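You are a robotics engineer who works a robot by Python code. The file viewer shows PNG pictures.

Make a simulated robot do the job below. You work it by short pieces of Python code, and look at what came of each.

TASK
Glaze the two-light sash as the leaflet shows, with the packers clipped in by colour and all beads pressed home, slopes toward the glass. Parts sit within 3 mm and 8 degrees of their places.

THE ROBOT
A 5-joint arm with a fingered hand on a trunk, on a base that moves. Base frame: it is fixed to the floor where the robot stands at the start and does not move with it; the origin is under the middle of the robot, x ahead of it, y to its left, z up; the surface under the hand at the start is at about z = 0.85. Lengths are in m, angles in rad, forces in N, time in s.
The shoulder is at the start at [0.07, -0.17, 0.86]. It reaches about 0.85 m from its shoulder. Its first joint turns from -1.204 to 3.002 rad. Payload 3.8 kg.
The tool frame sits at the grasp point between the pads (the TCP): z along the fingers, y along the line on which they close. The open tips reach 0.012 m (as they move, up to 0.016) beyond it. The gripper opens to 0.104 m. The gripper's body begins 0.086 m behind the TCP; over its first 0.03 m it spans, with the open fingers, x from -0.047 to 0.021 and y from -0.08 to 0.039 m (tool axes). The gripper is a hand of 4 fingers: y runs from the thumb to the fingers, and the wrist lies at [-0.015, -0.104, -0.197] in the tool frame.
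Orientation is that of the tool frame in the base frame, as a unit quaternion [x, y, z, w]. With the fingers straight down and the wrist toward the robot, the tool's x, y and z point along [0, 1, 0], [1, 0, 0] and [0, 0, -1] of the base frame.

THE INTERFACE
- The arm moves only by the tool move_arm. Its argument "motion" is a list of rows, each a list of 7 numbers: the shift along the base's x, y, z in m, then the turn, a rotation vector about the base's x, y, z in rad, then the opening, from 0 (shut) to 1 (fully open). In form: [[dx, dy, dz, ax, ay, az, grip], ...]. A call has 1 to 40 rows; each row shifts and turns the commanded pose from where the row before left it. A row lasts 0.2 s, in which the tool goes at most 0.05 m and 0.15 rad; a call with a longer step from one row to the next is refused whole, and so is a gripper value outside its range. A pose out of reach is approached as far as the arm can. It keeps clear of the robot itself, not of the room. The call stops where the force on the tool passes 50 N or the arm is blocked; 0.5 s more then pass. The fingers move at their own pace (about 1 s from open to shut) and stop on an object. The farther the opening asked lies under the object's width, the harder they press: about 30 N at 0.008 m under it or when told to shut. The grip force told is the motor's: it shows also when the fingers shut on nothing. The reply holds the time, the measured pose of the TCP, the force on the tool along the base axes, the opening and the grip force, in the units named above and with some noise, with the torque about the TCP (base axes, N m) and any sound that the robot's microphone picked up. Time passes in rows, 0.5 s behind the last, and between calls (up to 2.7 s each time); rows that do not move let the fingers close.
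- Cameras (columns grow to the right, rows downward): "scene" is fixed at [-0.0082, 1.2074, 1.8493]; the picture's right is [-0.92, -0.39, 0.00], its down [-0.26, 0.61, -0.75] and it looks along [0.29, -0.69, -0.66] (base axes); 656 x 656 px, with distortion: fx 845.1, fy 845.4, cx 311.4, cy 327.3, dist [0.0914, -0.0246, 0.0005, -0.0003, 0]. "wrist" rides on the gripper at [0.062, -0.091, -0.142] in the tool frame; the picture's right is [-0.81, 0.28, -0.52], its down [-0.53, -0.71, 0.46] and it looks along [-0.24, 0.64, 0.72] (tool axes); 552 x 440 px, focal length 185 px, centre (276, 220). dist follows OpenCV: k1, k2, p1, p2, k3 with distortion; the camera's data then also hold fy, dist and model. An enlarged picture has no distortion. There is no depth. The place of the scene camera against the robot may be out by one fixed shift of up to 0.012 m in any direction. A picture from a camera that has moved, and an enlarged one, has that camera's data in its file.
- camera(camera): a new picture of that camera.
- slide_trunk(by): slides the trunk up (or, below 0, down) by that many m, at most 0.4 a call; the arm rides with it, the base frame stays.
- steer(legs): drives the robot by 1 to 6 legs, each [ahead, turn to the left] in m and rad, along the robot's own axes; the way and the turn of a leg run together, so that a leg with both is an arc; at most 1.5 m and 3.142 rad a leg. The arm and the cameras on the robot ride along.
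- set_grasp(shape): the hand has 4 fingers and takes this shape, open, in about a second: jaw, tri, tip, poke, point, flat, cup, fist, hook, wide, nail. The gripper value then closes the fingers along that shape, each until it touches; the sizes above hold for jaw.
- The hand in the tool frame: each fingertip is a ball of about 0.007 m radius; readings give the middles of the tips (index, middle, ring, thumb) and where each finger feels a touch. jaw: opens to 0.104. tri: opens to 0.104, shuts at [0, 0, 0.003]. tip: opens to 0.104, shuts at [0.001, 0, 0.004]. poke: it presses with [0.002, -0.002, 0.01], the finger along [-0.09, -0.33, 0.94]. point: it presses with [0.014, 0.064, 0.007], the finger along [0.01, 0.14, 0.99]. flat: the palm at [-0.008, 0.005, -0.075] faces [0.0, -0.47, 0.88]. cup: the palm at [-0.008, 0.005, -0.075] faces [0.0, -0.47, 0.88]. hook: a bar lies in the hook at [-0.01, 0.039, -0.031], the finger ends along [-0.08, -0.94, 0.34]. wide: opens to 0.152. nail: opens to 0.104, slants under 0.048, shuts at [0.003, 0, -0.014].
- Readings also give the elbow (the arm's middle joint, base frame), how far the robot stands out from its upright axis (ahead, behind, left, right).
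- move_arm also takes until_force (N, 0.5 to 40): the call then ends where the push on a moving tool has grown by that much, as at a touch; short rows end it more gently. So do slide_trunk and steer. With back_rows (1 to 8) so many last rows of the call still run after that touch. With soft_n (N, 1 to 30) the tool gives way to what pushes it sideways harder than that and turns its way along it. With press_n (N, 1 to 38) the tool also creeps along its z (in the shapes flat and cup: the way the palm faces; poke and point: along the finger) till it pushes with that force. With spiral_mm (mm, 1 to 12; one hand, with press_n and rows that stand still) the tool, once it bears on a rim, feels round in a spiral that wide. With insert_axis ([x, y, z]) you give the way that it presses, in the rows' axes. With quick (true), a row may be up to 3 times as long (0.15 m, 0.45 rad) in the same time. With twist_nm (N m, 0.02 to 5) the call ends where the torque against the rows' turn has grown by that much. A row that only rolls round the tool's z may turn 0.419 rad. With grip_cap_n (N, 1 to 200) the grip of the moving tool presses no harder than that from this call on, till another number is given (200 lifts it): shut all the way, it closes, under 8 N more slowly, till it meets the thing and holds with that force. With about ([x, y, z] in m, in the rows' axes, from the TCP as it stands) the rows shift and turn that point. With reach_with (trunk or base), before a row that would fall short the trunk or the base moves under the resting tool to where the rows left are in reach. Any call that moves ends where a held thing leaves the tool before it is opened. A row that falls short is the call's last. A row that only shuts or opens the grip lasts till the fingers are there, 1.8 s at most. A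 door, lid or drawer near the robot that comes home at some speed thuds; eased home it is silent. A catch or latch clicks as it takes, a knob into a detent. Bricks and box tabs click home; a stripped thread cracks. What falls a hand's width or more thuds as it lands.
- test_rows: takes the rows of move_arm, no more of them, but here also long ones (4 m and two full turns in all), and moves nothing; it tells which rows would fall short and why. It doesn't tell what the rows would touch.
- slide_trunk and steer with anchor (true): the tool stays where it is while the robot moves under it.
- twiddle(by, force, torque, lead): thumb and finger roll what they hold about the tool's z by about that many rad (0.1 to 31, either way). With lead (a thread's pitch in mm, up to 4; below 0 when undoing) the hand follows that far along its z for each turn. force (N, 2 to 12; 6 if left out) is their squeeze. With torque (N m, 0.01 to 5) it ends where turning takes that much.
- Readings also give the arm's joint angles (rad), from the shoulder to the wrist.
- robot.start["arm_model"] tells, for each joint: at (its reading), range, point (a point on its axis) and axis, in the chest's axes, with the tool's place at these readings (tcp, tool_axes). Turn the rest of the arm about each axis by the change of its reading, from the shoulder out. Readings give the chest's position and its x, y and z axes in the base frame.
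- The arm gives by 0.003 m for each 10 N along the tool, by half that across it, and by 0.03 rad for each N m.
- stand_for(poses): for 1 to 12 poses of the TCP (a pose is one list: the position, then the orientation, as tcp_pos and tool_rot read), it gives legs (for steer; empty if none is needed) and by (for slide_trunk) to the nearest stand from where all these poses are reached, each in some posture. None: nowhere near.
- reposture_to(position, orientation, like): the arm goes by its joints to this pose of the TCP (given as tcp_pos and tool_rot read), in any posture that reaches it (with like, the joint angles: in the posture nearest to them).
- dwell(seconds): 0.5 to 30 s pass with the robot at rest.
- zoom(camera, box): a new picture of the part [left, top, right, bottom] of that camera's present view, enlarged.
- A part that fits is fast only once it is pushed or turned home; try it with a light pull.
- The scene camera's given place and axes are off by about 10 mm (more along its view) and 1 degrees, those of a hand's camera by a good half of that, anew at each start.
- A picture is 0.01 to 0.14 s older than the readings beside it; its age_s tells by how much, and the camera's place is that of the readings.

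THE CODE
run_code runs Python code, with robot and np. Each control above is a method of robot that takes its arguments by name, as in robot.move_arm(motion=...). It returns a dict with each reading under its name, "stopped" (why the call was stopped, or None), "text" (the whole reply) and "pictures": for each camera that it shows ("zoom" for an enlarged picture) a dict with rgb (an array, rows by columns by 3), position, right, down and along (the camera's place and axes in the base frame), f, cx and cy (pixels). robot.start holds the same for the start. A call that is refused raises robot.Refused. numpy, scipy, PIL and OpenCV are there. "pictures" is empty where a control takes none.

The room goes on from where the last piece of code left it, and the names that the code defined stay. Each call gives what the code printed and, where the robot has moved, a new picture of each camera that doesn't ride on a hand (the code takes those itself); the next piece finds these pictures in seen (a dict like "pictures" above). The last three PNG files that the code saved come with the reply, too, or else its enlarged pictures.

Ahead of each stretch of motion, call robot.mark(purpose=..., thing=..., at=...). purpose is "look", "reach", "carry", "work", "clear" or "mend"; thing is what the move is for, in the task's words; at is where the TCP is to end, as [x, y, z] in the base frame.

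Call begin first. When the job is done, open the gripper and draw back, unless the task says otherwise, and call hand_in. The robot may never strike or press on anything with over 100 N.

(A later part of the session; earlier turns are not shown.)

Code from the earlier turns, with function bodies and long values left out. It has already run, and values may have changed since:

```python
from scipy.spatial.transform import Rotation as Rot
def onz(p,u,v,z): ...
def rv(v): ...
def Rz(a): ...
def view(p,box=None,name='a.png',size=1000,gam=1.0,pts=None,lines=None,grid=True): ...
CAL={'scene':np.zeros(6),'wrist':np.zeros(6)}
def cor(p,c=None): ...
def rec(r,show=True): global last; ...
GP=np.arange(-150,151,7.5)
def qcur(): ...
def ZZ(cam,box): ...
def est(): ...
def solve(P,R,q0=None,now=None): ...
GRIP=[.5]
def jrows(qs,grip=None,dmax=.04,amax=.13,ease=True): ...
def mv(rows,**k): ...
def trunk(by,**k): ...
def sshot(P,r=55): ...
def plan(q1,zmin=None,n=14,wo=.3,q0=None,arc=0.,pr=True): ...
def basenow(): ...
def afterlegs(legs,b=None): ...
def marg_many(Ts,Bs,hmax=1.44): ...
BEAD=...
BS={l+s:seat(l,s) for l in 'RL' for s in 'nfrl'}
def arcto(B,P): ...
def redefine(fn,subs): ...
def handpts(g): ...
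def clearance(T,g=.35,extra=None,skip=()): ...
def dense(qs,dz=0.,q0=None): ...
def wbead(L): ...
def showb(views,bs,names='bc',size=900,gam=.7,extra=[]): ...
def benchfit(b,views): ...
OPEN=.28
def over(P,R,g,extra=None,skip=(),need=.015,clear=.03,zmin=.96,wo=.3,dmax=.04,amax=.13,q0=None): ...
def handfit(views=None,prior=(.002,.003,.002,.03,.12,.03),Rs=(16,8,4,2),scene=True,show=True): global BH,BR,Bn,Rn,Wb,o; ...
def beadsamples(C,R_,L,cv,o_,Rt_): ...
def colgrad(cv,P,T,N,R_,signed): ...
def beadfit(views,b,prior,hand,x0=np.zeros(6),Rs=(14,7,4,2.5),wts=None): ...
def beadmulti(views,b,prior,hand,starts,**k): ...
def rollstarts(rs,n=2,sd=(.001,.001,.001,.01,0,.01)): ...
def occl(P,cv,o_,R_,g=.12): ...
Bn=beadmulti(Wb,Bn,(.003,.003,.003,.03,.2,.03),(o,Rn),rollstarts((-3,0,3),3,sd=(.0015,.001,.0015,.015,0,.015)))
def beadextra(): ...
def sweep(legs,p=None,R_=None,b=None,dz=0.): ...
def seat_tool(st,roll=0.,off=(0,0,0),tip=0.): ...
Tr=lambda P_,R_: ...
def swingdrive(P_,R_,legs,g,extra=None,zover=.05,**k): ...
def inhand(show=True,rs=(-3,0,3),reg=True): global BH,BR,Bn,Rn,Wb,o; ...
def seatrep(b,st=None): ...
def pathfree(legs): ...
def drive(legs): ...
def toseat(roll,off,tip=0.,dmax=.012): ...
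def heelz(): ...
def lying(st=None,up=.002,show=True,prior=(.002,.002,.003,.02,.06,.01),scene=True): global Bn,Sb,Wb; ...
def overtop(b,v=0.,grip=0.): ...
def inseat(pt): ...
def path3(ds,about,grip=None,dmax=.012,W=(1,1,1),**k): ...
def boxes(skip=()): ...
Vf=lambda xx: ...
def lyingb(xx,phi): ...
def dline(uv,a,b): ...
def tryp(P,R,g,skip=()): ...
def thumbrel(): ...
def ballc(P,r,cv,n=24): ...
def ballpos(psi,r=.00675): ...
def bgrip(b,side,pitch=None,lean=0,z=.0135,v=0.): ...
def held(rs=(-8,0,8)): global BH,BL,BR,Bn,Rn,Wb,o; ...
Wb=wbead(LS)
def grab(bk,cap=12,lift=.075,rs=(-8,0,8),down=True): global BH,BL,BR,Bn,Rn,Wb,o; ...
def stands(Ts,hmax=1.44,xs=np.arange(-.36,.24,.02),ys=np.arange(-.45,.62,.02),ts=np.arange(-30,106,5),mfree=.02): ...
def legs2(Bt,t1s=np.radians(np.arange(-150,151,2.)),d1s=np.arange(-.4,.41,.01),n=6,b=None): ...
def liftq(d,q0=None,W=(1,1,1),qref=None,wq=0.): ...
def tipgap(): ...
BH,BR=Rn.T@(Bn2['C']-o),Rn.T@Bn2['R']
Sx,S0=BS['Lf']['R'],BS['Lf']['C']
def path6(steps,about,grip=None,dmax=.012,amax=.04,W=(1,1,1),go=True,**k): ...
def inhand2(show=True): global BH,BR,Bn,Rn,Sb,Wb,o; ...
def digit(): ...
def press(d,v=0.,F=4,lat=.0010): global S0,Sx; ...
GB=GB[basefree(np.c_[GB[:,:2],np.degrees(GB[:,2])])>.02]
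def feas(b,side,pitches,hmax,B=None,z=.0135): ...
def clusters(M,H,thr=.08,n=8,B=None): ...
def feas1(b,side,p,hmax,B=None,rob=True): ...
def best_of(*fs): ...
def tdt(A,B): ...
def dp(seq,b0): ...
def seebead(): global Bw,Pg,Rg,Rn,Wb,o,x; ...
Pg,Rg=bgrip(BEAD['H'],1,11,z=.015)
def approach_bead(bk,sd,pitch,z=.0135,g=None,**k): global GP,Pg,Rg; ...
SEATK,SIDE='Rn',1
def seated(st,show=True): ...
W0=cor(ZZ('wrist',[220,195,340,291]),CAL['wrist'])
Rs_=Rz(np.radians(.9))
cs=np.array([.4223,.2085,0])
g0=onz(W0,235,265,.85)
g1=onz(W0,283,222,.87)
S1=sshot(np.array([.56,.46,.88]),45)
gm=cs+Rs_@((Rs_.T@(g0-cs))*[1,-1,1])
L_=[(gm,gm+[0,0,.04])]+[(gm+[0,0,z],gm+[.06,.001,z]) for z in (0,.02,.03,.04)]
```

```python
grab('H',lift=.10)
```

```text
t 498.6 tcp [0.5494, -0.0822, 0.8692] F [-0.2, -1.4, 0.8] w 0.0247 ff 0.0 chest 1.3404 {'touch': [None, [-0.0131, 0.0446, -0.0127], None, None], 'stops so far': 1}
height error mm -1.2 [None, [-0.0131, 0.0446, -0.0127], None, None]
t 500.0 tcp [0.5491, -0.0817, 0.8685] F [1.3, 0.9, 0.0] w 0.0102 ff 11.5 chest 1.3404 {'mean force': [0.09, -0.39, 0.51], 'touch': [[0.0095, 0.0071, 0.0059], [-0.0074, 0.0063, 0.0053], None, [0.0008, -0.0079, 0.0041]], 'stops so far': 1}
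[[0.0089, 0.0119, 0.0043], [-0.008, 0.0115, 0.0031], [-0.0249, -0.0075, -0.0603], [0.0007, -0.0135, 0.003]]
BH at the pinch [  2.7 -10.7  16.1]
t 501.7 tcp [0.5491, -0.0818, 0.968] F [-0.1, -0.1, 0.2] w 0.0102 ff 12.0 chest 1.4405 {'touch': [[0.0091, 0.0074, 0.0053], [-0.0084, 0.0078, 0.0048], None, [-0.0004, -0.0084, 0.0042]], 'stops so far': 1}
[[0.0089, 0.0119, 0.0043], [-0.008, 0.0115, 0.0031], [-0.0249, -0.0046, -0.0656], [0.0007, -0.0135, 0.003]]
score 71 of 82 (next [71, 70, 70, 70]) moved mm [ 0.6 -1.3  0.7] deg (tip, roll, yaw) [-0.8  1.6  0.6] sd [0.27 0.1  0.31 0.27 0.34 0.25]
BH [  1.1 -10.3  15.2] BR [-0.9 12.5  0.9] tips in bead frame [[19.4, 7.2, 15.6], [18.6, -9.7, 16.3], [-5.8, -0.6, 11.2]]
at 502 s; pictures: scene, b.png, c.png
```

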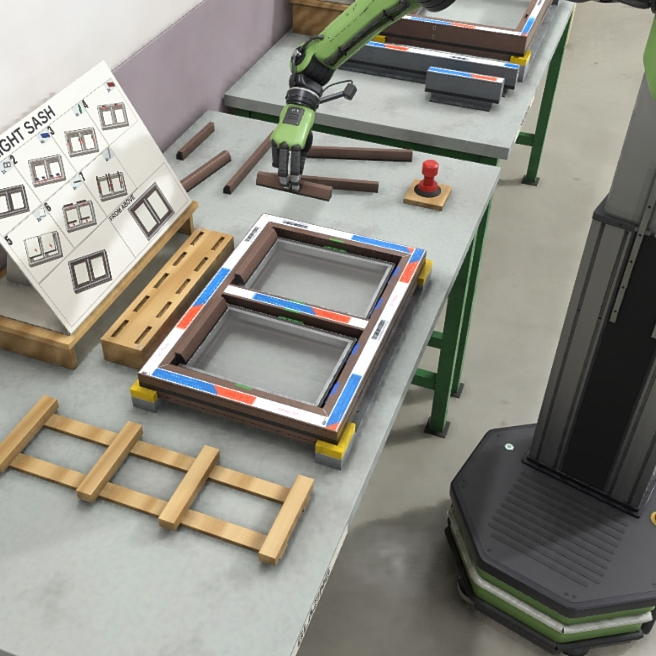

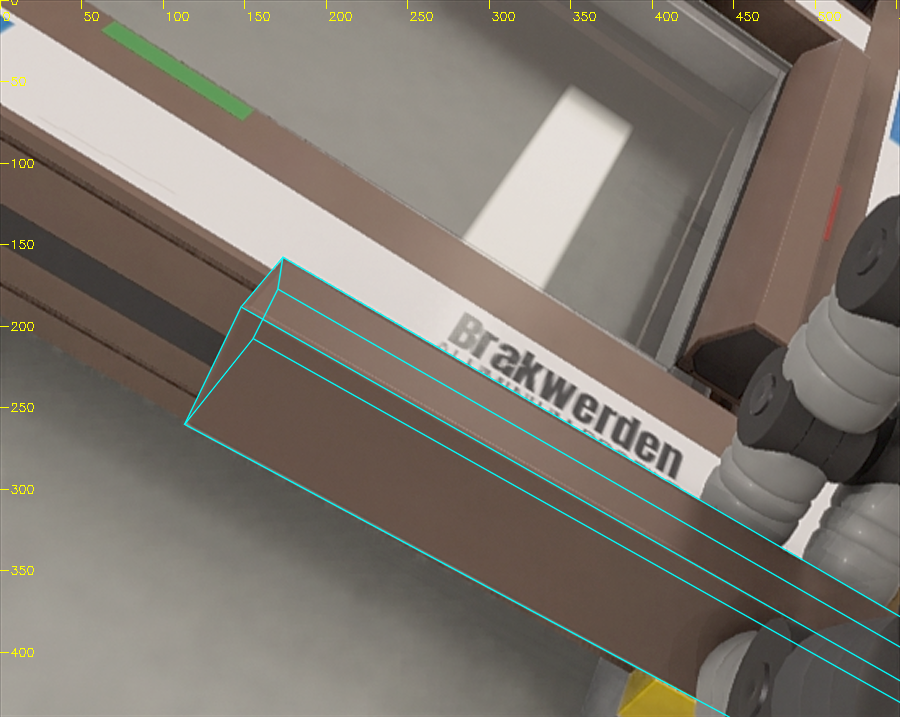

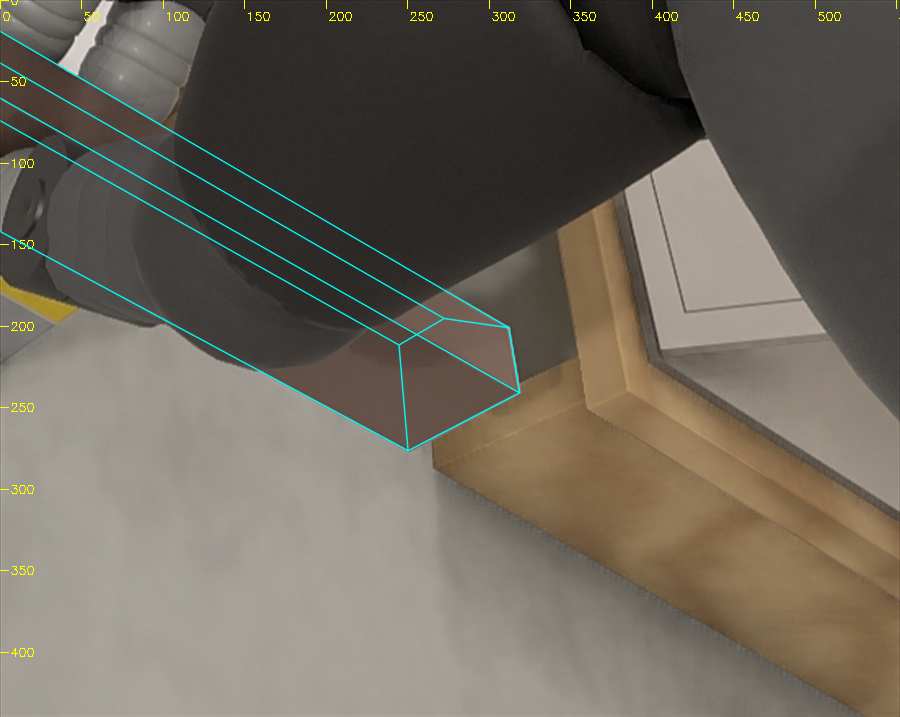

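```python
def options(Ts,hmax=1.44,thr=.18,n=6,B=None,near=1.3,hlo=0):
    b0=basenow();B=GB if B is None else B;c_=tdt(np.array([b0]),B)[0];i=np.where(c_<near)[0];m,h,q=marg_many(Ts,B[i],hmax=hmax);ok=(m.min(1)>thr)&(np.ptp(h,axis=1)<.06)&(h.min(1)>hlo)
    for j in np.where(ok)[0][np.argsort(c_[i][ok])][:n]: print(np.round(B[i[j],:2],3),np.round(np.degrees(B[i[j],2]),1),'m',np.round(m[j],2),'h',np.round(h[j],2),np.round(np.degrees(q[j,0])),'cost %.2f'%c_[i[j]])
for k in ('Rn','Ln'):
    Ts=[seat_tool(k,r_,(.0005,0,.009)) for r_ in (-2,0,2)];print(k);options(Ts,thr=.22)
```

```text
Rn
[-0.2  -0.35] 100.0 m [0.22 0.29 0.23] h [1.33 1.36 1.38] [  -6.   51.   99. -102.  102.] cost 0.64
[-0.2  -0.45] 107.5 m [0.32 0.35 0.25] h [1.33 1.35 1.38] [  5.  51.  81. -97.  98.] cost 0.70
[-0.225 -0.4  ] 100.0 m [0.22 0.29 0.37] h [1.29 1.32 1.34] [   6.   52.   92. -102.   92.] cost 0.72
[-0.225 -0.375] 100.0 m [0.29 0.35 0.25] h [1.33 1.35 1.38] [ -1.  51.  92. -98.  98.] cost 0.72
[-0.225 -0.275] 92.5 m [0.24 0.3  0.25] h [1.33 1.35 1.38] [ -12.   52.  108. -101.  102.] cost 0.77
[-0.225 -0.475] 107.5 m [0.3  0.39 0.35] h [1.3  1.33 1.35] [ 12.  53.  74. -95.  92.] cost 0.78
Ln
[-0.175 -0.3  ] 115.0 m [0.33 0.37 0.27] h [1.32 1.35 1.37] [ 12.  53.  68. -94.  97.] cost 0.67
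[-0.2   0.15] 85.0 m [0.22 0.25 0.25] h [1.35 1.36 1.38] [-53.  68. 131. -98. 136.] cost 0.79
[-0.2 -0.3] 115.0 m [0.35 0.33 0.24] h [1.33 1.36 1.38] [ 12.  53.  62. -88.  97.] cost 0.79
[-0.2    0.125] 85.0 m [0.25 0.29 0.26] h [1.34 1.36 1.37] [ -45.   64.  130. -100.  127.] cost 0.79
[-0.2   -0.225] 107.5 m [0.31 0.33 0.22] h [1.33 1.36 1.38] [  4.  51.  82. -97.  99.] cost 0.89
[-0.225 -0.3  ] 115.0 m [0.37 0.31 0.23] h [1.34 1.36 1.38] [ 13.  53.  56. -83.  95.] cost 0.90
at 502 s; pictures: none, as the robot has not moved
```

```python
Bt=[-.215,-.365,np.radians(100)]
Ts=[seat_tool('Rn',r_,(.0005,0,.009)) for r_ in (-2,0,2)];print(marg_many(Ts,[Bt])[:2])
d_,t_=arcto(basenow(),np.array(Bt[:2]));print('one arc',d_,np.degrees(t_+basenow()[2]))
for c_,L,m in legs2(Bt,n=4): print(c_,[(round(d,3),round(np.degrees(t))) for d,t in L],m,clearance(sweep(L),.12,beadextra()))
# single arcs
opts=[]
for d in np.arange(-.5,0,.02):
    for t in np.arange(0,45,2.): opts.append((d,np.radians(t)))
Bo=np.array([afterlegs([o_]) for o_ in opts]);m,h,q=marg_many(Ts,Bo)
for i in np.argsort(-m.min(1))[:5]: print(round(opts[i][0],2),round(np.degrees(opts[i][1])),np.round(Bo[i],3),np.round(m[i],2),np.round(h[i],2),pathfree([opts[i]]))
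```

```text
(array([[0.2643, 0.3317, 0.2356]]), array([[1.3315, 1.3563, 1.3811]]))
one arc -0.2646899932942579 58.17350636271323
0.648 [(-0.28, -18), (0.016, 41)] 0.11 {'lifter': 0.024, 'sash': 0.031, 'beadD': 0.075}
0.672 [(-0.21, -24), (-0.057, 46)] 0.119 {'lifter': 0.026, 'sash': 0.033, 'beadD': 0.075}
0.709 [(-0.35, -12), (0.089, 34)] 0.102 {'lifter': 0.021, 'sash': 0.033, 'beadD': 0.075}
0.716 [(-0.14, -30), (-0.131, 52)] 0.129 {'lifter': 0.028, 'sash': 0.032, 'beadD': 0.075}
-0.4 44 [-0.051 -0.506  2.121] [0.14 0.22 0.13] [1.35 1.38 1.41] -0.03625112316406983
-0.02 28 [-0.115 -0.141  1.842] [0.13 0.2  0.15] [1.37 1.39 1.4 ] 0.13756572694472893
-0.04 28 [-0.115 -0.161  1.842] [0.12 0.19 0.13] [1.37 1.39 1.41] 0.12480658012070303
-0.02 30 [-0.115 -0.141  1.877] [0.16 0.17 0.12] [1.38 1.39 1.41] 0.13732650575068053
-0.38 42 [-0.061 -0.488  2.086] [0.11 0.2  0.15] [1.35 1.38 1.4 ] -0.02896055337175093
at 502 s; pictures: none, as the robot has not moved
```

```python
opts=[(d,np.radians(t)) for d in (0,-.02,-.05,-.08,-.12) for t in (24,27,29,31,34)]
Bo=np.array([afterlegs([o_]) for o_ in opts]);m,h,q=marg_many(Ts,Bo,hmax=1.46)
for i in np.argsort(-m.min(1))[:6]: print(round(opts[i][0],2),round(np.degrees(opts[i][1])),np.round(Bo[i],3),np.round(m[i],2),np.round(h[i],2),np.round(np.degrees(q[i,1])))
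print(np.round(np.degrees(qcur())))
```

```text
-0.02 29 [-0.115 -0.141  1.859] [0.15 0.18 0.19] [1.37 1.39 1.41] [ -56.   54.  128. -103.  144.]
-0.05 31 [-0.113 -0.17   1.894] [0.17 0.21 0.14] [1.39 1.41 1.42] [ -50.   51.  122. -101.  141.]
-0.02 31 [-0.115 -0.141  1.894] [0.14 0.15 0.17] [1.38 1.4  1.41] [ -57.   53.  126. -101.  147.]
-0.05 29 [-0.114 -0.17   1.859] [0.14 0.2  0.18] [1.38 1.4  1.41] [ -49.   51.  124. -103.  138.]
-0.08 29 [-0.113 -0.2    1.859] [0.12 0.19 0.16] [1.38 1.4  1.42] [ -42.   50.  121. -104.  133.]
-0.08 31 [-0.112 -0.2    1.894] [0.16 0.19 0.12] [1.39 1.41 1.43] [ -44.   49.  119. -102.  135.]
[-47.  67.  44.  57.  58.]
at 502 s; pictures: none, as the robot has not moved
```

```python
def toover(st,roll=.5,off=(.0035,0,.009),hover=.024,zmin=.975,need=.018,**k):
    global Sx,S0
    Sx,S0=BS[st]['R'],BS[st]['C'];P_,R_=seat_tool(st,roll,off);over(P_,R_,0.,beadextra(),zmin=zmin,need=need,**k)
    if heelz()>hover+.008: trunk(hover-heelz()-.002)
legs=[(-.02,np.radians(29))];cl=clearance(sweep(legs),.12,beadextra());print(cl);assert min(cl.values())>.015
drive(legs)
P_,R_=seat_tool('Rn',.5,(.0035,0,.009));q,dh=solve(P_,R_);print(np.round(np.degrees(q)),dh)
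for up in (0,.02,.04):
    qs=plan(q,zmin=.98-up);T=dense(qs,up);print(up,clearance(T,.12,beadextra()))
print(np.round([t[0] for t in T][::4],3))
```

```text
{'seatedRf': 0.021, 'seatedLf': 0.028, 'sash': 0.029}
t 503.6 tcp [0.4471, 0.2158, 0.968] F [-0.3, 0.0, 0.4] w 0.0102 ff 12.1 chest 1.4411 {'touch': [[0.0084, 0.0072, 0.0064], [-0.0074, 0.0069, 0.0052], None, [0.0001, -0.0085, 0.0044]], 'stops so far': 1}
base [ -0.115   -0.141  106.5707]
[ -56.   54.  126. -101.  145.] -0.04437782918013326
plan: turn-off 17.7 deg, max tilt 17.9, zmin 0.976, step max 0.31 mean 0.20, side 0.159
0 {'sash': 0.022, 'seatedLf': 0.032, 'seatedRf': 0.073}
plan: turn-off 16.7 deg, max tilt 13.9, zmin 0.960, step max 0.28 mean 0.20, side 0.133
0.02 {'sash': 0.025, 'seatedLf': 0.039, 'seatedRf': 0.083}
plan: turn-off 16.9 deg, max tilt 12.0, zmin 0.940, step max 0.25 mean 0.20, side 0.102
0.04 {'sash': 0.028, 'seatedLf': 0.043, 'seatedRf': 0.088}
[[0.448 0.215 1.008]
 [0.445 0.234 0.991]
 [0.437 0.253 0.981]
 [0.426 0.27  0.98 ]
 [0.411 0.269 0.979]
 [0.395 0.249 0.979]
 [0.379 0.213 0.98 ]
 [0.362 0.174 0.983]
 [0.346 0.143 0.99 ]
 [0.33  0.12  1.   ]
 [0.314 0.102 1.011]]
at 504 s; pictures: scene
```

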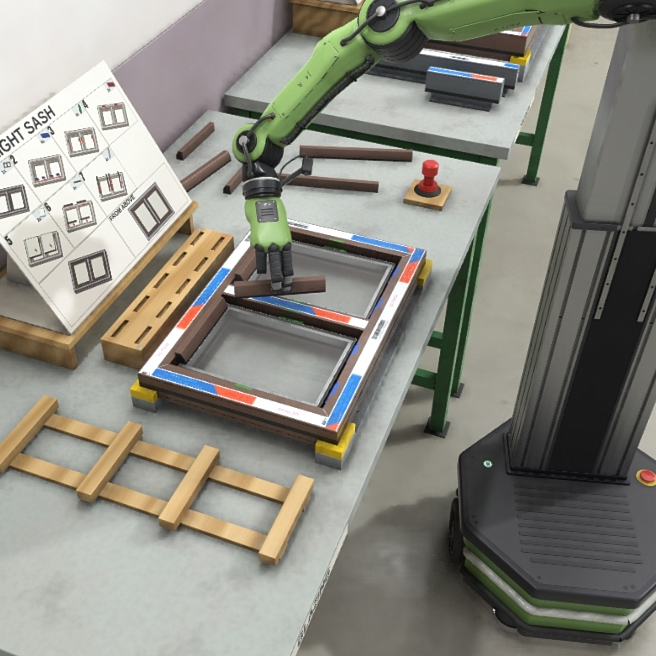

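```python
toover('Rn',zmin=.985,need=.02)
inhand2();print(tipgap(),last['fingertips'])
```

```text
up 0.000 {'sash': 0.026, 'seatedLf': 0.032, 'seatedRf': 0.073} max tilt 19
t 509.2 tcp [0.3056, 0.0925, 0.9764] F [-0.3, -0.5, -0.2] w 0.0084 ff 12.4 chest 1.4411 {'touch': [[0.008, 0.0062, 0.0054], [-0.0086, 0.0074, 0.0049], None, [-0.0001, -0.0085, 0.0047]], 'stops so far': 1}
t 510.2 tcp [0.3035, 0.093, 0.9458] F [0.1, 0.9, 0.4] w 0.0084 ff 11.9 chest 1.4105 {'touch': [[0.01, 0.0059, 0.0062], [-0.0094, 0.0077, 0.0052], None, [0.0001, -0.0078, 0.0038]], 'stops so far': 1}
reg pts 32 lines 204 rms 0.18 off mm [-2.106  -0.0043 -0.3663] mrad [ 1.4807 -1.2294  0.1947]
score 147 of 204 (next [147, 147, 146, 146]) moved mm [ 0.7 -0.9 -1.9] deg (tip, roll, yaw) [-0.4  1.4 -0.1] sd [0.06 0.09 0.09 0.08 0.21 0.06]
bead at: off wall 1.3, along -2.9, up 20.2 mm; tip, roll, yaw [-0.4  1.9 -0.2] heel ends (off wall, up) [[1.1, 20.6], [1.6, 19.7]]
0.013168172183916749 [[0.0089, 0.0107, 0.0046], [-0.009, 0.0111, 0.0048], [-0.0249, -0.0045, -0.0657], [0.0007, -0.0135, 0.003]]
at 510 s; pictures: scene, b.png, c.png, a.png
```

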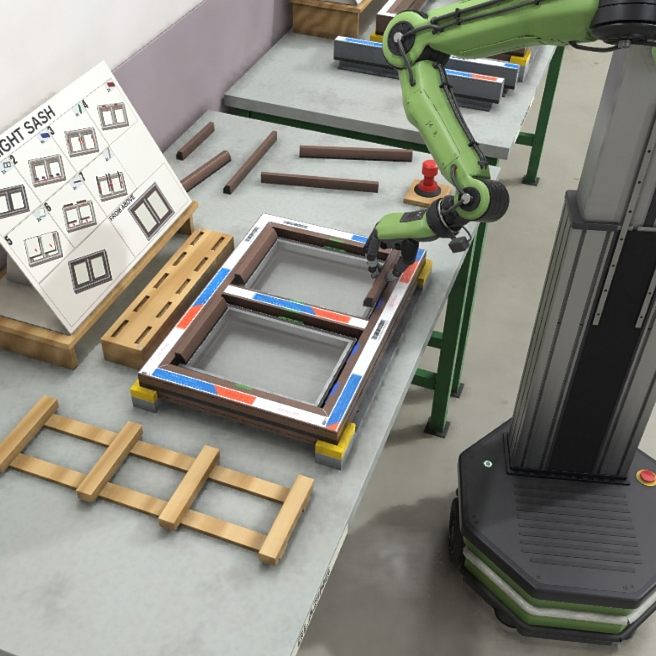

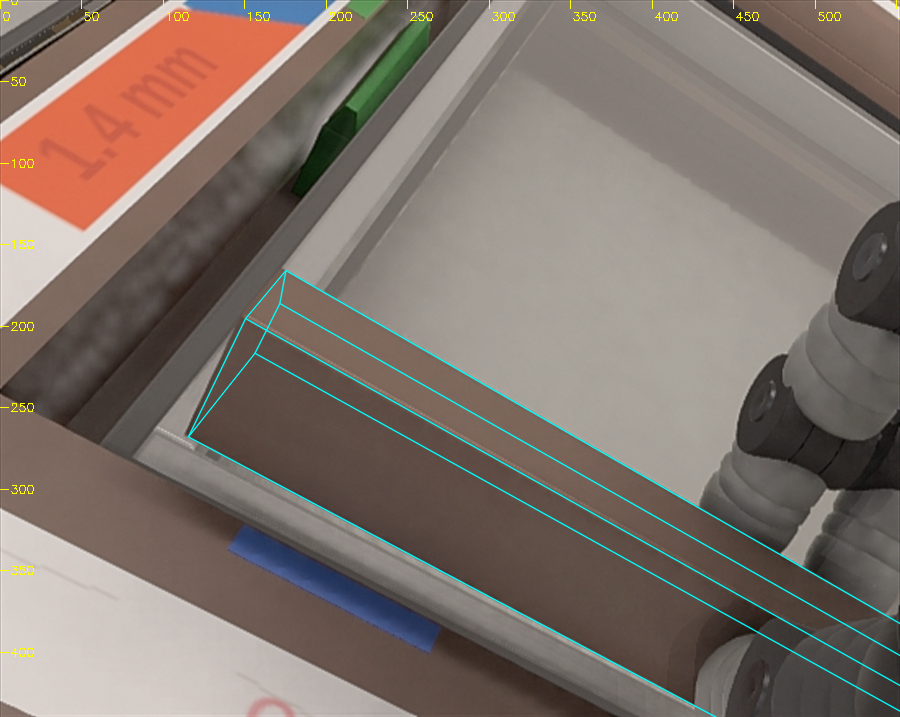

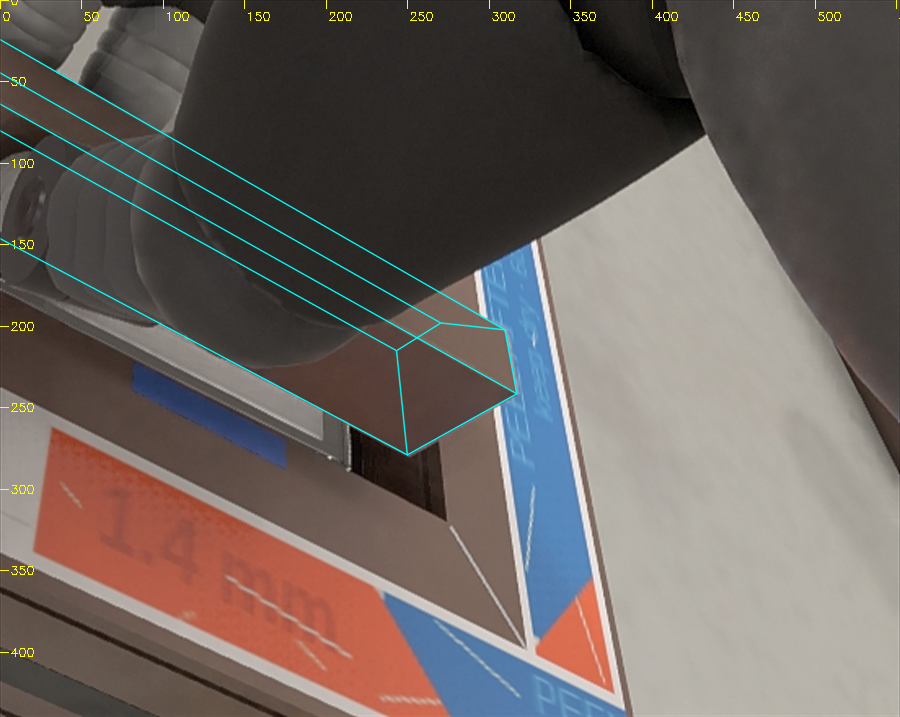

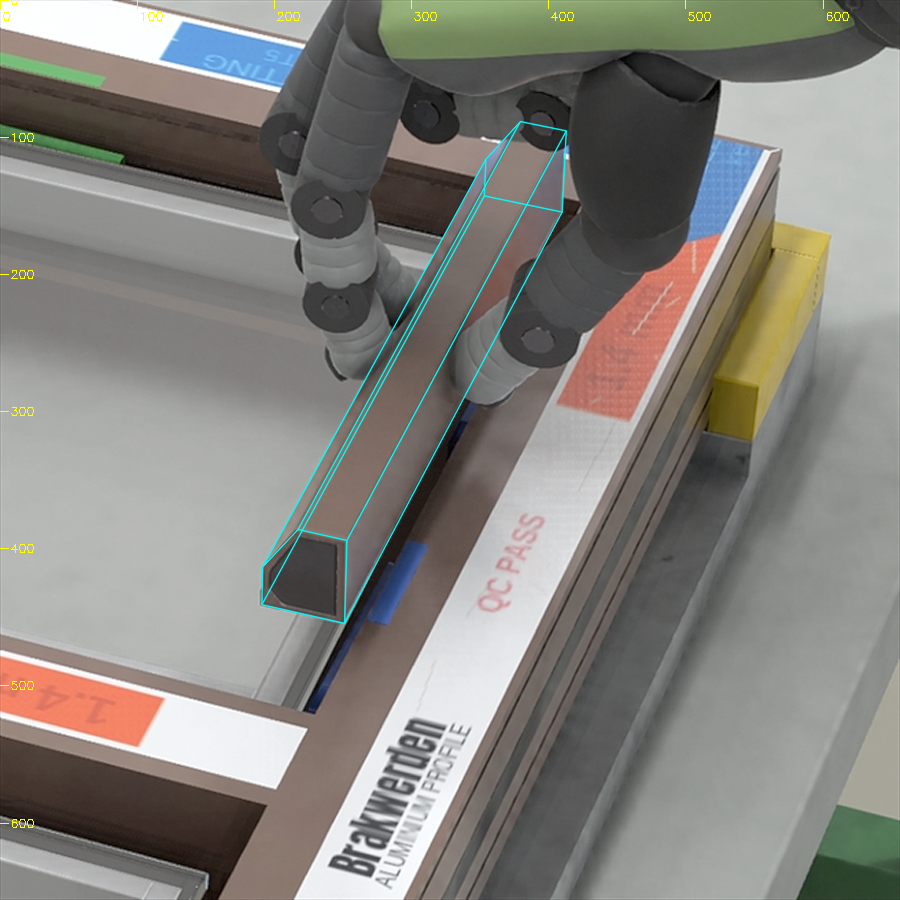

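```python
def seaterr(b=None):
    b=b or Bn;s=BS[SEATK];return s['R'].T@(b['C']-s['C']),Rot.from_matrix(s['R'].T@b['R']).as_rotvec()
def lowerin(gap=.0008,stand=.003,into=-.0002,roll=None,go=True):
    d,a=seaterr();zf=d[2]-tipgap()+gap
    dR=rv(Sx@[-a[0],0 if roll is None else np.radians(roll)-a[1],-a[2]])
    W_=[[stand,0,min(d[2],.0165)],[stand,0,zf+.001],[into,0,zf]]
    return path6([(Sx@(np.array(w)-d),dR) for w in W_],BH,W=(2,.5,3),dmax=.005,amax=.02,go=go)
lowerin(go=False)
r=lowerin();print(r['fingertips'])
inhand2();print(tipgap())
```

```text
turn given up (tip, roll, yaw) [-0.1  1.8 -0. ]
turn given up (tip, roll, yaw) [-0.1  1.8 -0. ]
t 511.5 tcp [0.3036, 0.0949, 0.9337] F [1.1, 0.3, 1.6] w 0.0084 ff 11.7 chest 1.4106 {'touch': [[0.0097, 0.0053, 0.0054], [-0.0074, 0.0069, 0.0046], None, [-0.001, -0.0088, 0.0053]], 'stops so far': 1}
[[0.0089, 0.0107, 0.0046], [-0.0077, 0.0116, 0.004], [-0.0249, -0.0045, -0.0657], [0.0007, -0.0135, 0.003]]
reg pts 36 lines 203 rms 0.20 off mm [-0.972   1.3508  1.2556] mrad [ 2.7131 -2.2744  1.6074]
score 122 of 203 (next [121, 120, 120, 119]) moved mm [-0.1  0.1  0.3] deg (tip, roll, yaw) [ 0.7 -0.9  0.5] sd [0.07 0.09 0.1  0.09 0.26 0.06]
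bead at: off wall 0.8, along -0.2, up 8.3 mm; tip, roll, yaw [0.6 2.7 0.4] heel ends (off wall, up) [[1.3, 7.5], [0.3, 9.0]]
0.0012834545347081283
at 512 s; pictures: scene, b.png, c.png, a.png
```

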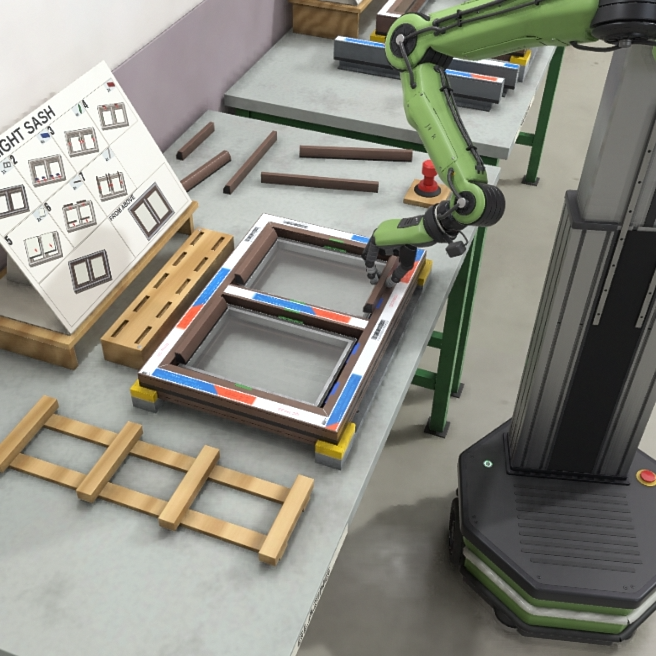

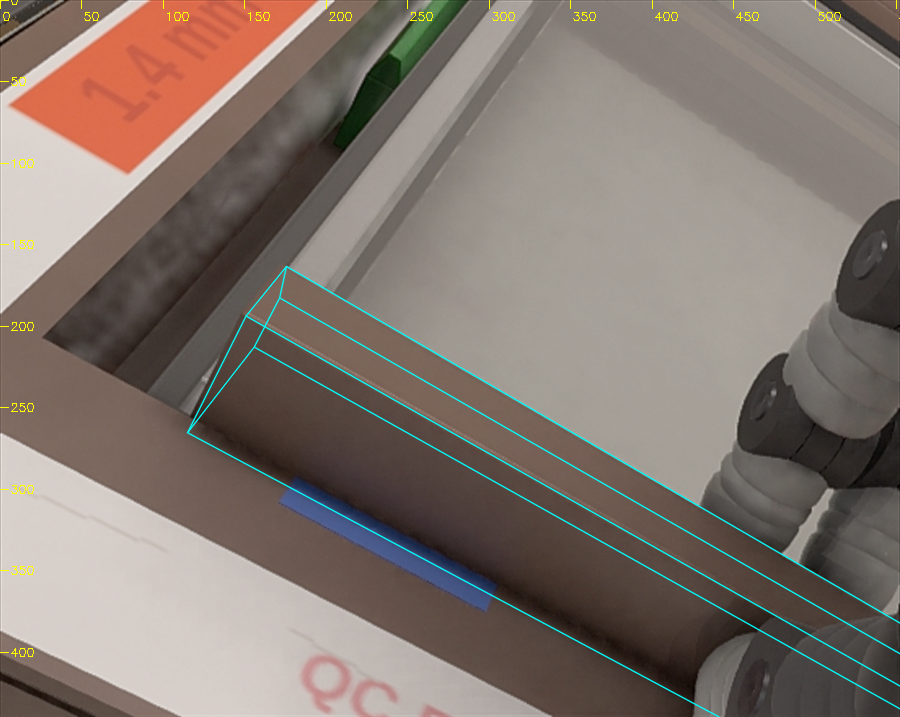

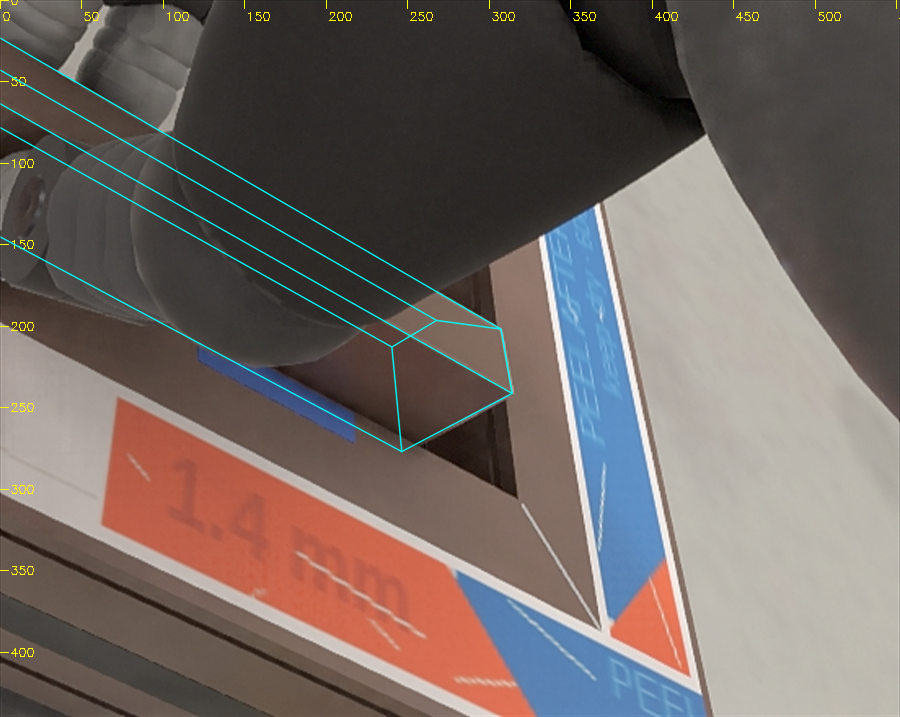

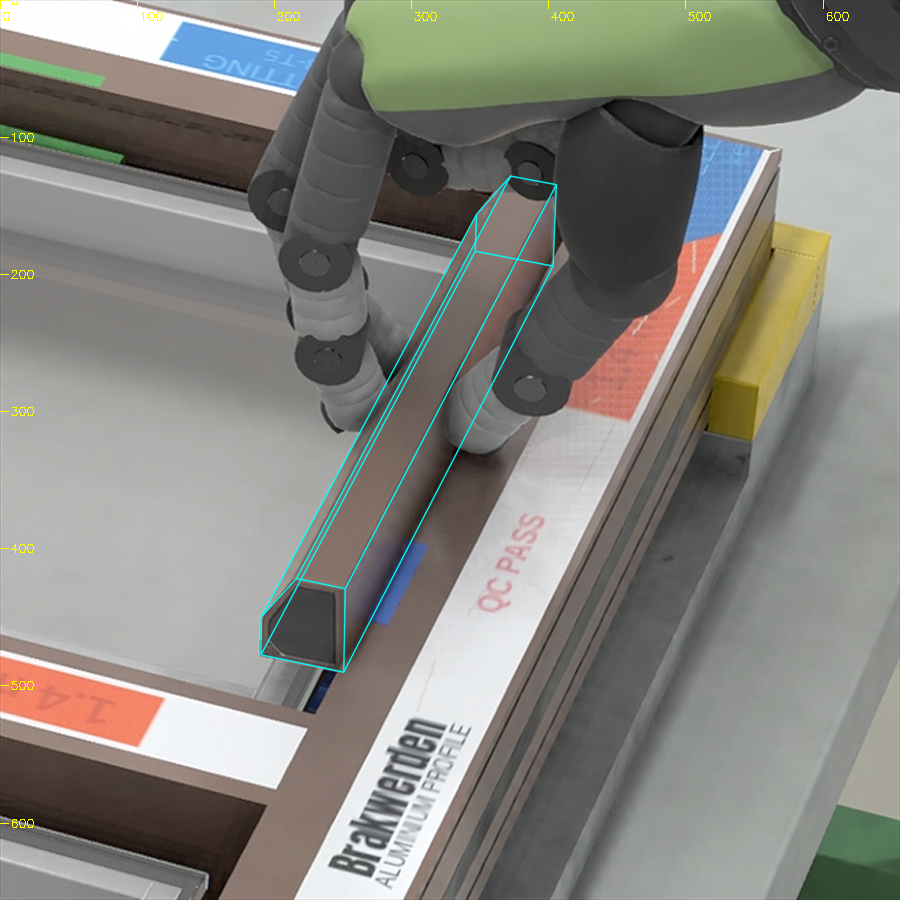

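```python
r=mv([[0,0,0,0,0,0,.14],[0,0,0,0,0,0,.19]]);print(r.get('heard'),r['fingertips'])
d=lying(up=0)
```

```text
t 512.9 tcp [0.3032, 0.0947, 0.9339] F [1.7, -0.3, 4.8] w 0.0186 ff 0.0 chest 1.4106 {'mean force': [0.94, -0.1, 2.17], 'touch': [None, None, None, [0.0041, -0.0206, 0.0117]], 'stops so far': 1}
None [[0.0097, 0.0159, 0.0041], [-0.008, 0.0169, 0.004], [-0.0249, -0.0045, -0.0657], [0.0005, -0.017, 0.0036]]
reg pts 39 lines 203 rms 0.19 off mm [-0.9481  1.3883  1.182 ] mrad [ 2.5207 -2.6915  1.3941]
score 119 of 194 (next [118, 118, 118, 118]) moved mm [ 1.3  0.  -0.9] deg (tip, roll, yaw) [ 0.  -0.4  0.6] sd [0.06 0.09 0.11 0.09 0.27 0.06]
bead at: off wall 1.9, along -0.1, up -0.9 mm; tip, roll, yaw [ 0.  -0.4  0.6] heel ends (off wall, up) [[2.7, -1.0], [1.2, -0.9]]
at 513 s; pictures: scene, b.png, c.png, a.png
```

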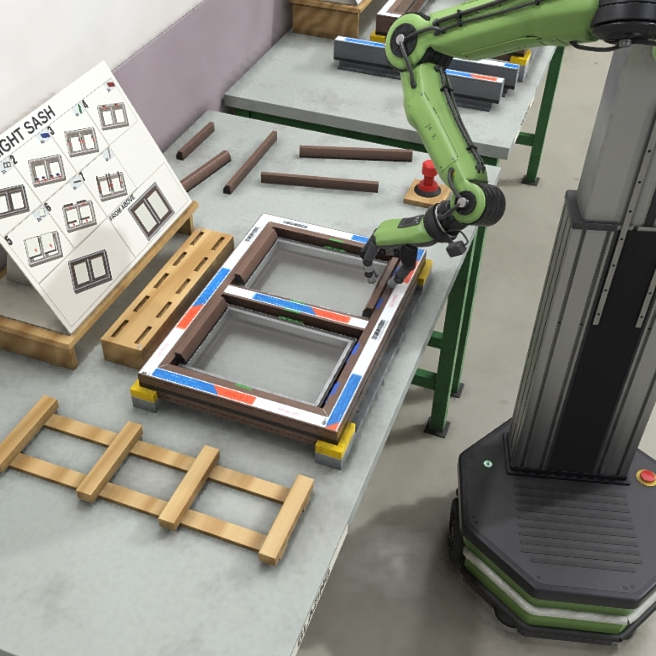

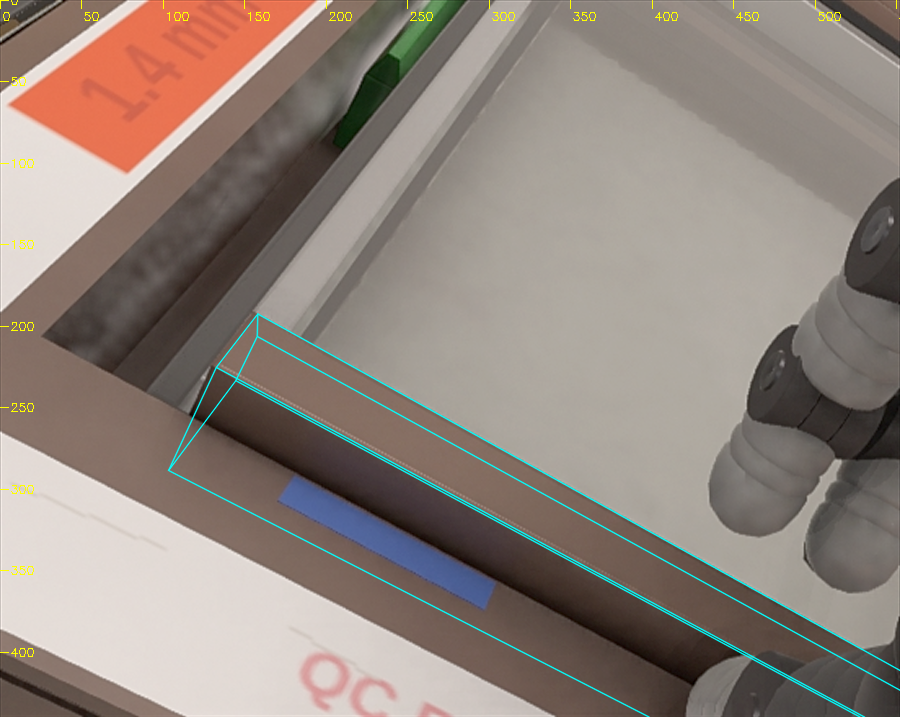

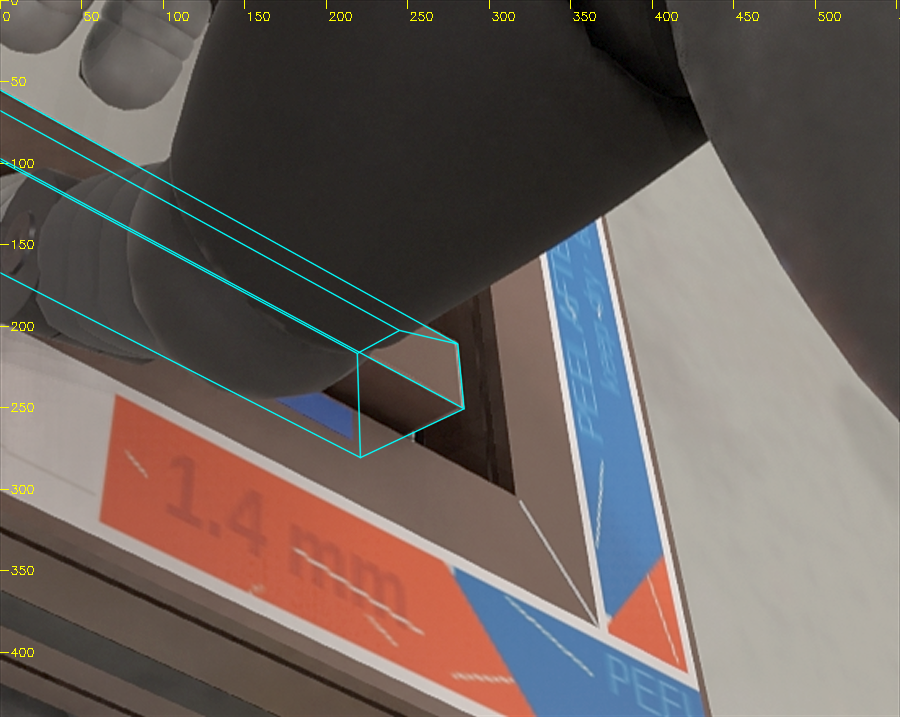

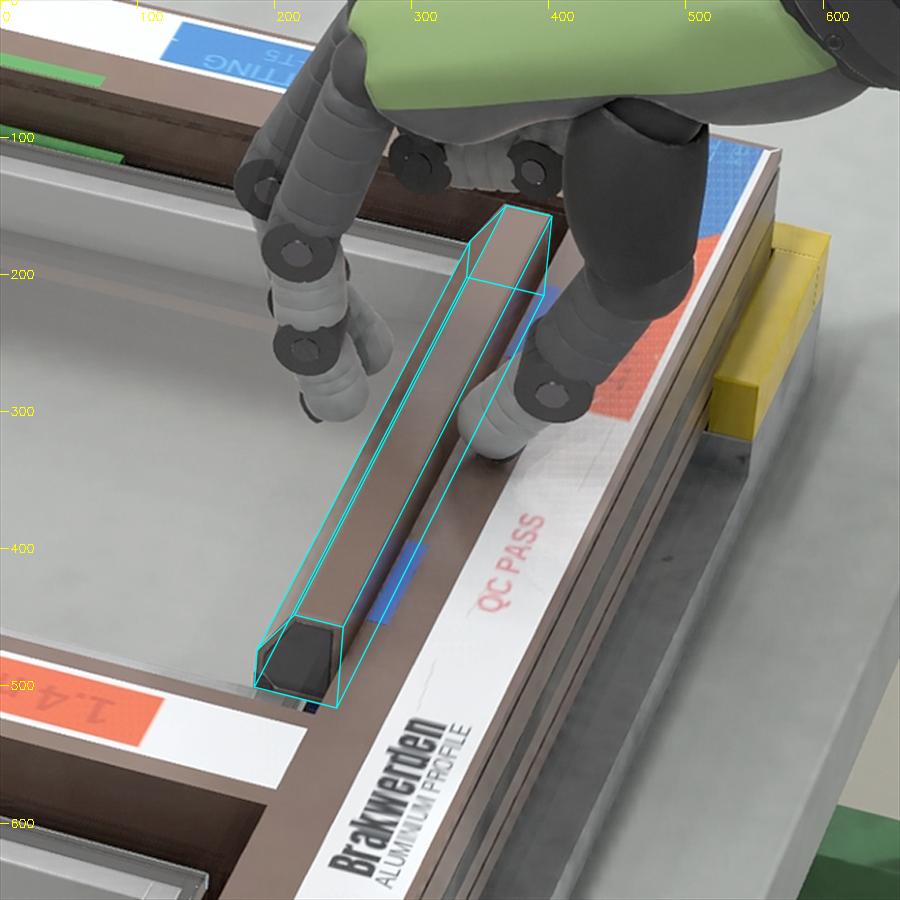

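```python
def tipgap():
    o_,R_=est();T=o_+np.array(last['fingertips'])[[0,1] if SIDE<0 else [3]]@R_.T;return T[:,2].min()-(.0082 if SIDE<0 else .0092)-.9181
def press(d,v=0.,lat=.0022,deep=.003,g=None,**k):
    """d: where the bead lies in the seat's axes. The glass-side digit goes over its top and presses down and toward the wall"""
    global Sx,S0
    Sx,S0=BS[SEATK]['R'],BS[SEATK]['C'];a=digit();g=GRIP[0] if g is None else g;a=a+[0,(g-GRIP[0])*.052*SIDE,0];p=inseat(a);print('digit at',np.round(p*1e3,1))
    u=d[0]+.0105;top=max(d[2],-.0007)+.022+.0068;v=p[1] if v is None else v
    W_=[[p[0],p[1]+(v-p[1])*.3,max(top+.003,p[2]+.002)],[u+.003,v,top+.0028],[u+.001,v,top],[u+.001-lat,v,top-deep]]
    robot.mark(purpose='work',thing=('short' if BL<.2 else 'long')+' bead',at=[float(t) for t in S0+Sx@W_[2]+[0,0,.0035]])
    qs=path6([(Sx@(np.array(w)-p),None) for w in W_],a,go=False)
    r1,_=jrows(qs,dmax=.004);n=len(r1);g0=GRIP[0]
    for i,row in enumerate(r1): row[6]=float(g0+(g-g0)*min(1,(i+1)/(.5*n)))
    r=mv(r1,**k);print(r['stopped'],'heard',r.get('heard'),'digit at',np.round(inseat(digit())*1e3,1));return r
r=press(d,lat=.003,g=.065)
d=lying(up=0)
```

```text
digit at [17.9 -0.6 24.6]
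turn given up (tip, roll, yaw) [-0.3  0.6 -0.2]
t 514.6 tcp [0.2976, 0.0947, 0.9351] F [1.5, -1.2, 10.2] w 0.0079 ff 5.3 chest 1.4099 {'touch': [[0.0086, 0.0058, 0.0082], [-0.0083, 0.0022, 0.0047], None, None], 'stops so far': 1}
None heard None digit at [ 7.4 -3.3 30.4]
reg pts 39 lines 207 rms 0.37 off mm [-0.7355  2.144  -0.8666] mrad [ 0.323  -0.2802  1.5286]
score 109 of 197 (next [108, 107, 106, 77]) moved mm [ 1.7  0.2 -1.2] deg (tip, roll, yaw) [ 0.3 -6.2  0.5] sd [0.07 0.1  0.13 0.11 0.29 0.06]
bead at: off wall 3.7, along 0.3, up -2.0 mm; tip, roll, yaw [ 0.3 -6.2  0.5] heel ends (off wall, up) [[4.4, -2.3], [3.1, -1.6]]
at 515 s; pictures: scene, b.png, c.png, a.png
```

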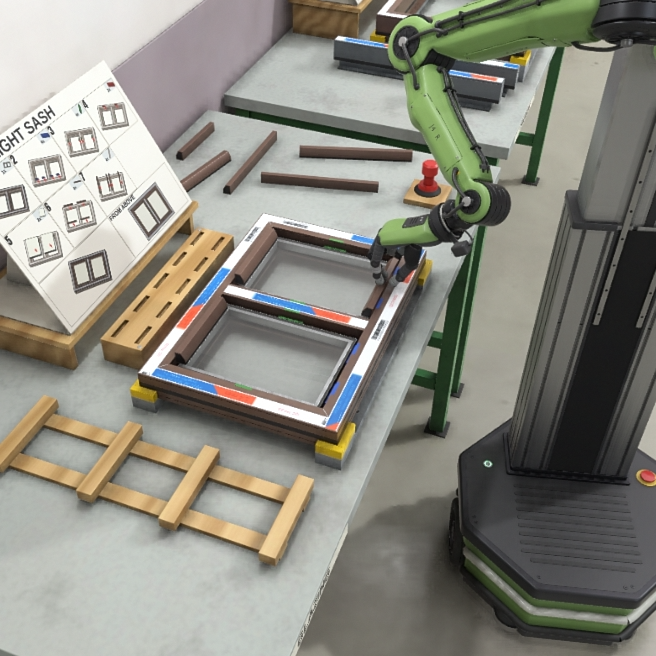

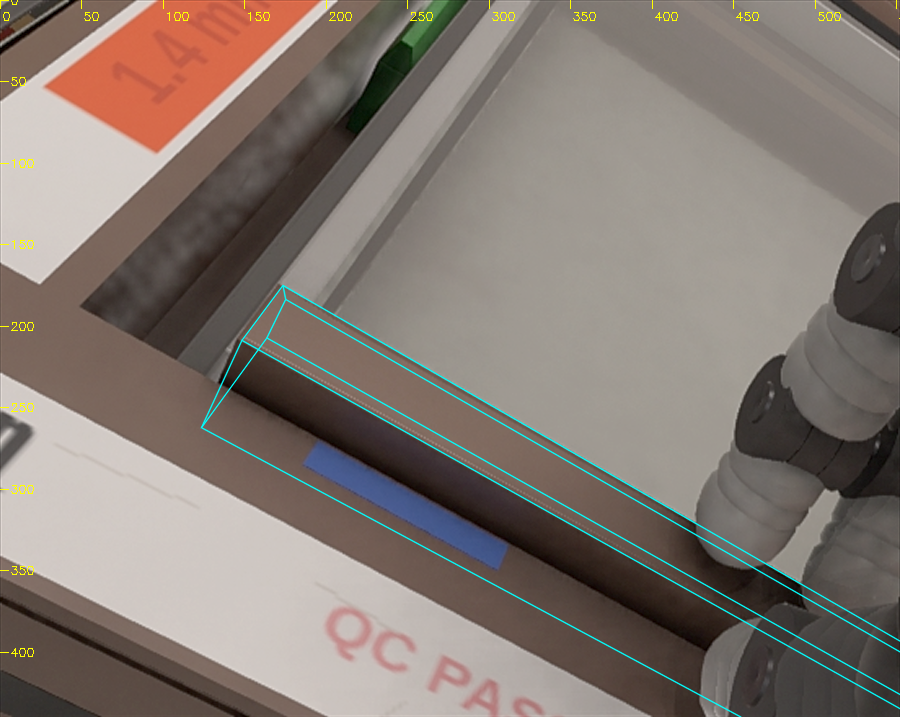

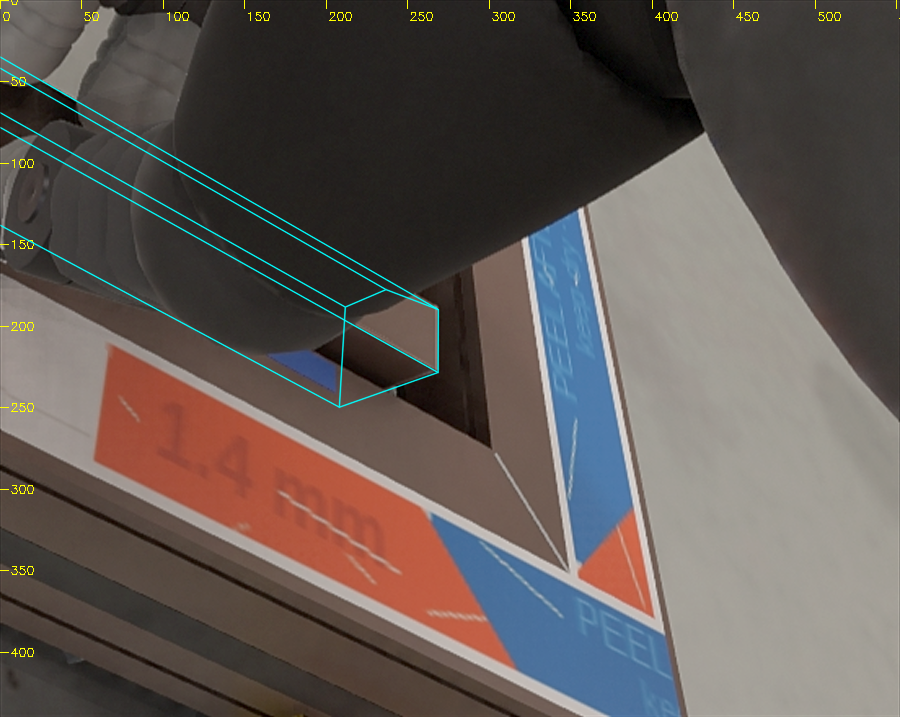

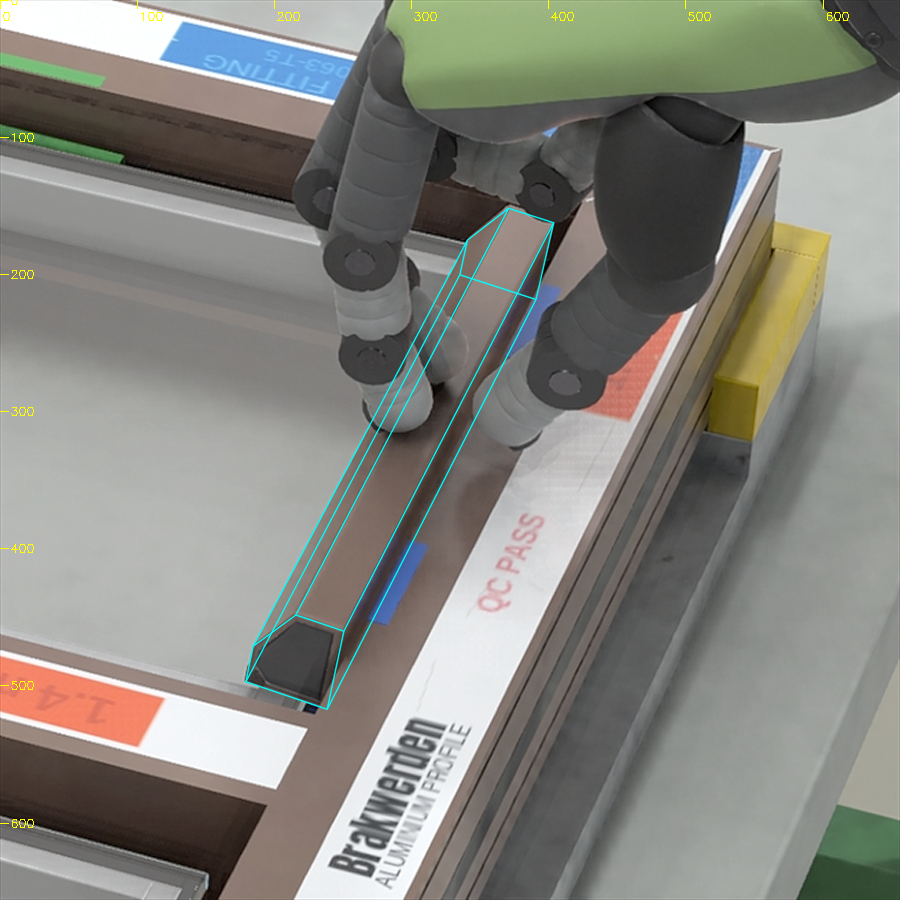

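```python
print('outer face at u',(Sx.T@(cs+Rs_@[-.1693,0,0]-S0))[0])
g1=.8;FA=lambda g:np.array([.0005,.0068+.0525*g,.004])
a=FA(g1);p=inseat(a);print(np.round(p*1e3,1))
tgt=np.array([.031,0,p[2]+.013])
steps=[(Sx@np.array([0,0,.007]),None),(Sx@(tgt-p),None)]
qs=path6(steps,a,go=False);r1,_=jrows(qs,dmax=.007);n=len(r1);print(n)
for i,row in enumerate(r1): row[6]=float(.065 if i<2 else .065+(g1-.065)*(i-1)/(n-2))
# thumb check along the rows
p0,R0=est();T=[]
for row in r1:
    p0=p0+row[:3];R0=rv(row[3:6])@R0;T.append(Sx.T@(p0+R0@[0,-.0074-.0525*row[6],.003]-S0))
print(np.round(np.array(T)*1e3,1).tolist())
```

```text
outer face at u -0.040012856091598846
[48.1 -1.3 33.7]
turn given up (tip, roll, yaw) [-0.1  0.4 -0.1]
5
[[-10.7, -1.0, 28.0], [-13.4, -0.8, 31.8], [-31.9, -0.0, 31.8], [-49.8, 0.7, 31.8], [-66.0, 1.3, 31.2]]
at 515 s; pictures: none, as the robot has not moved
```

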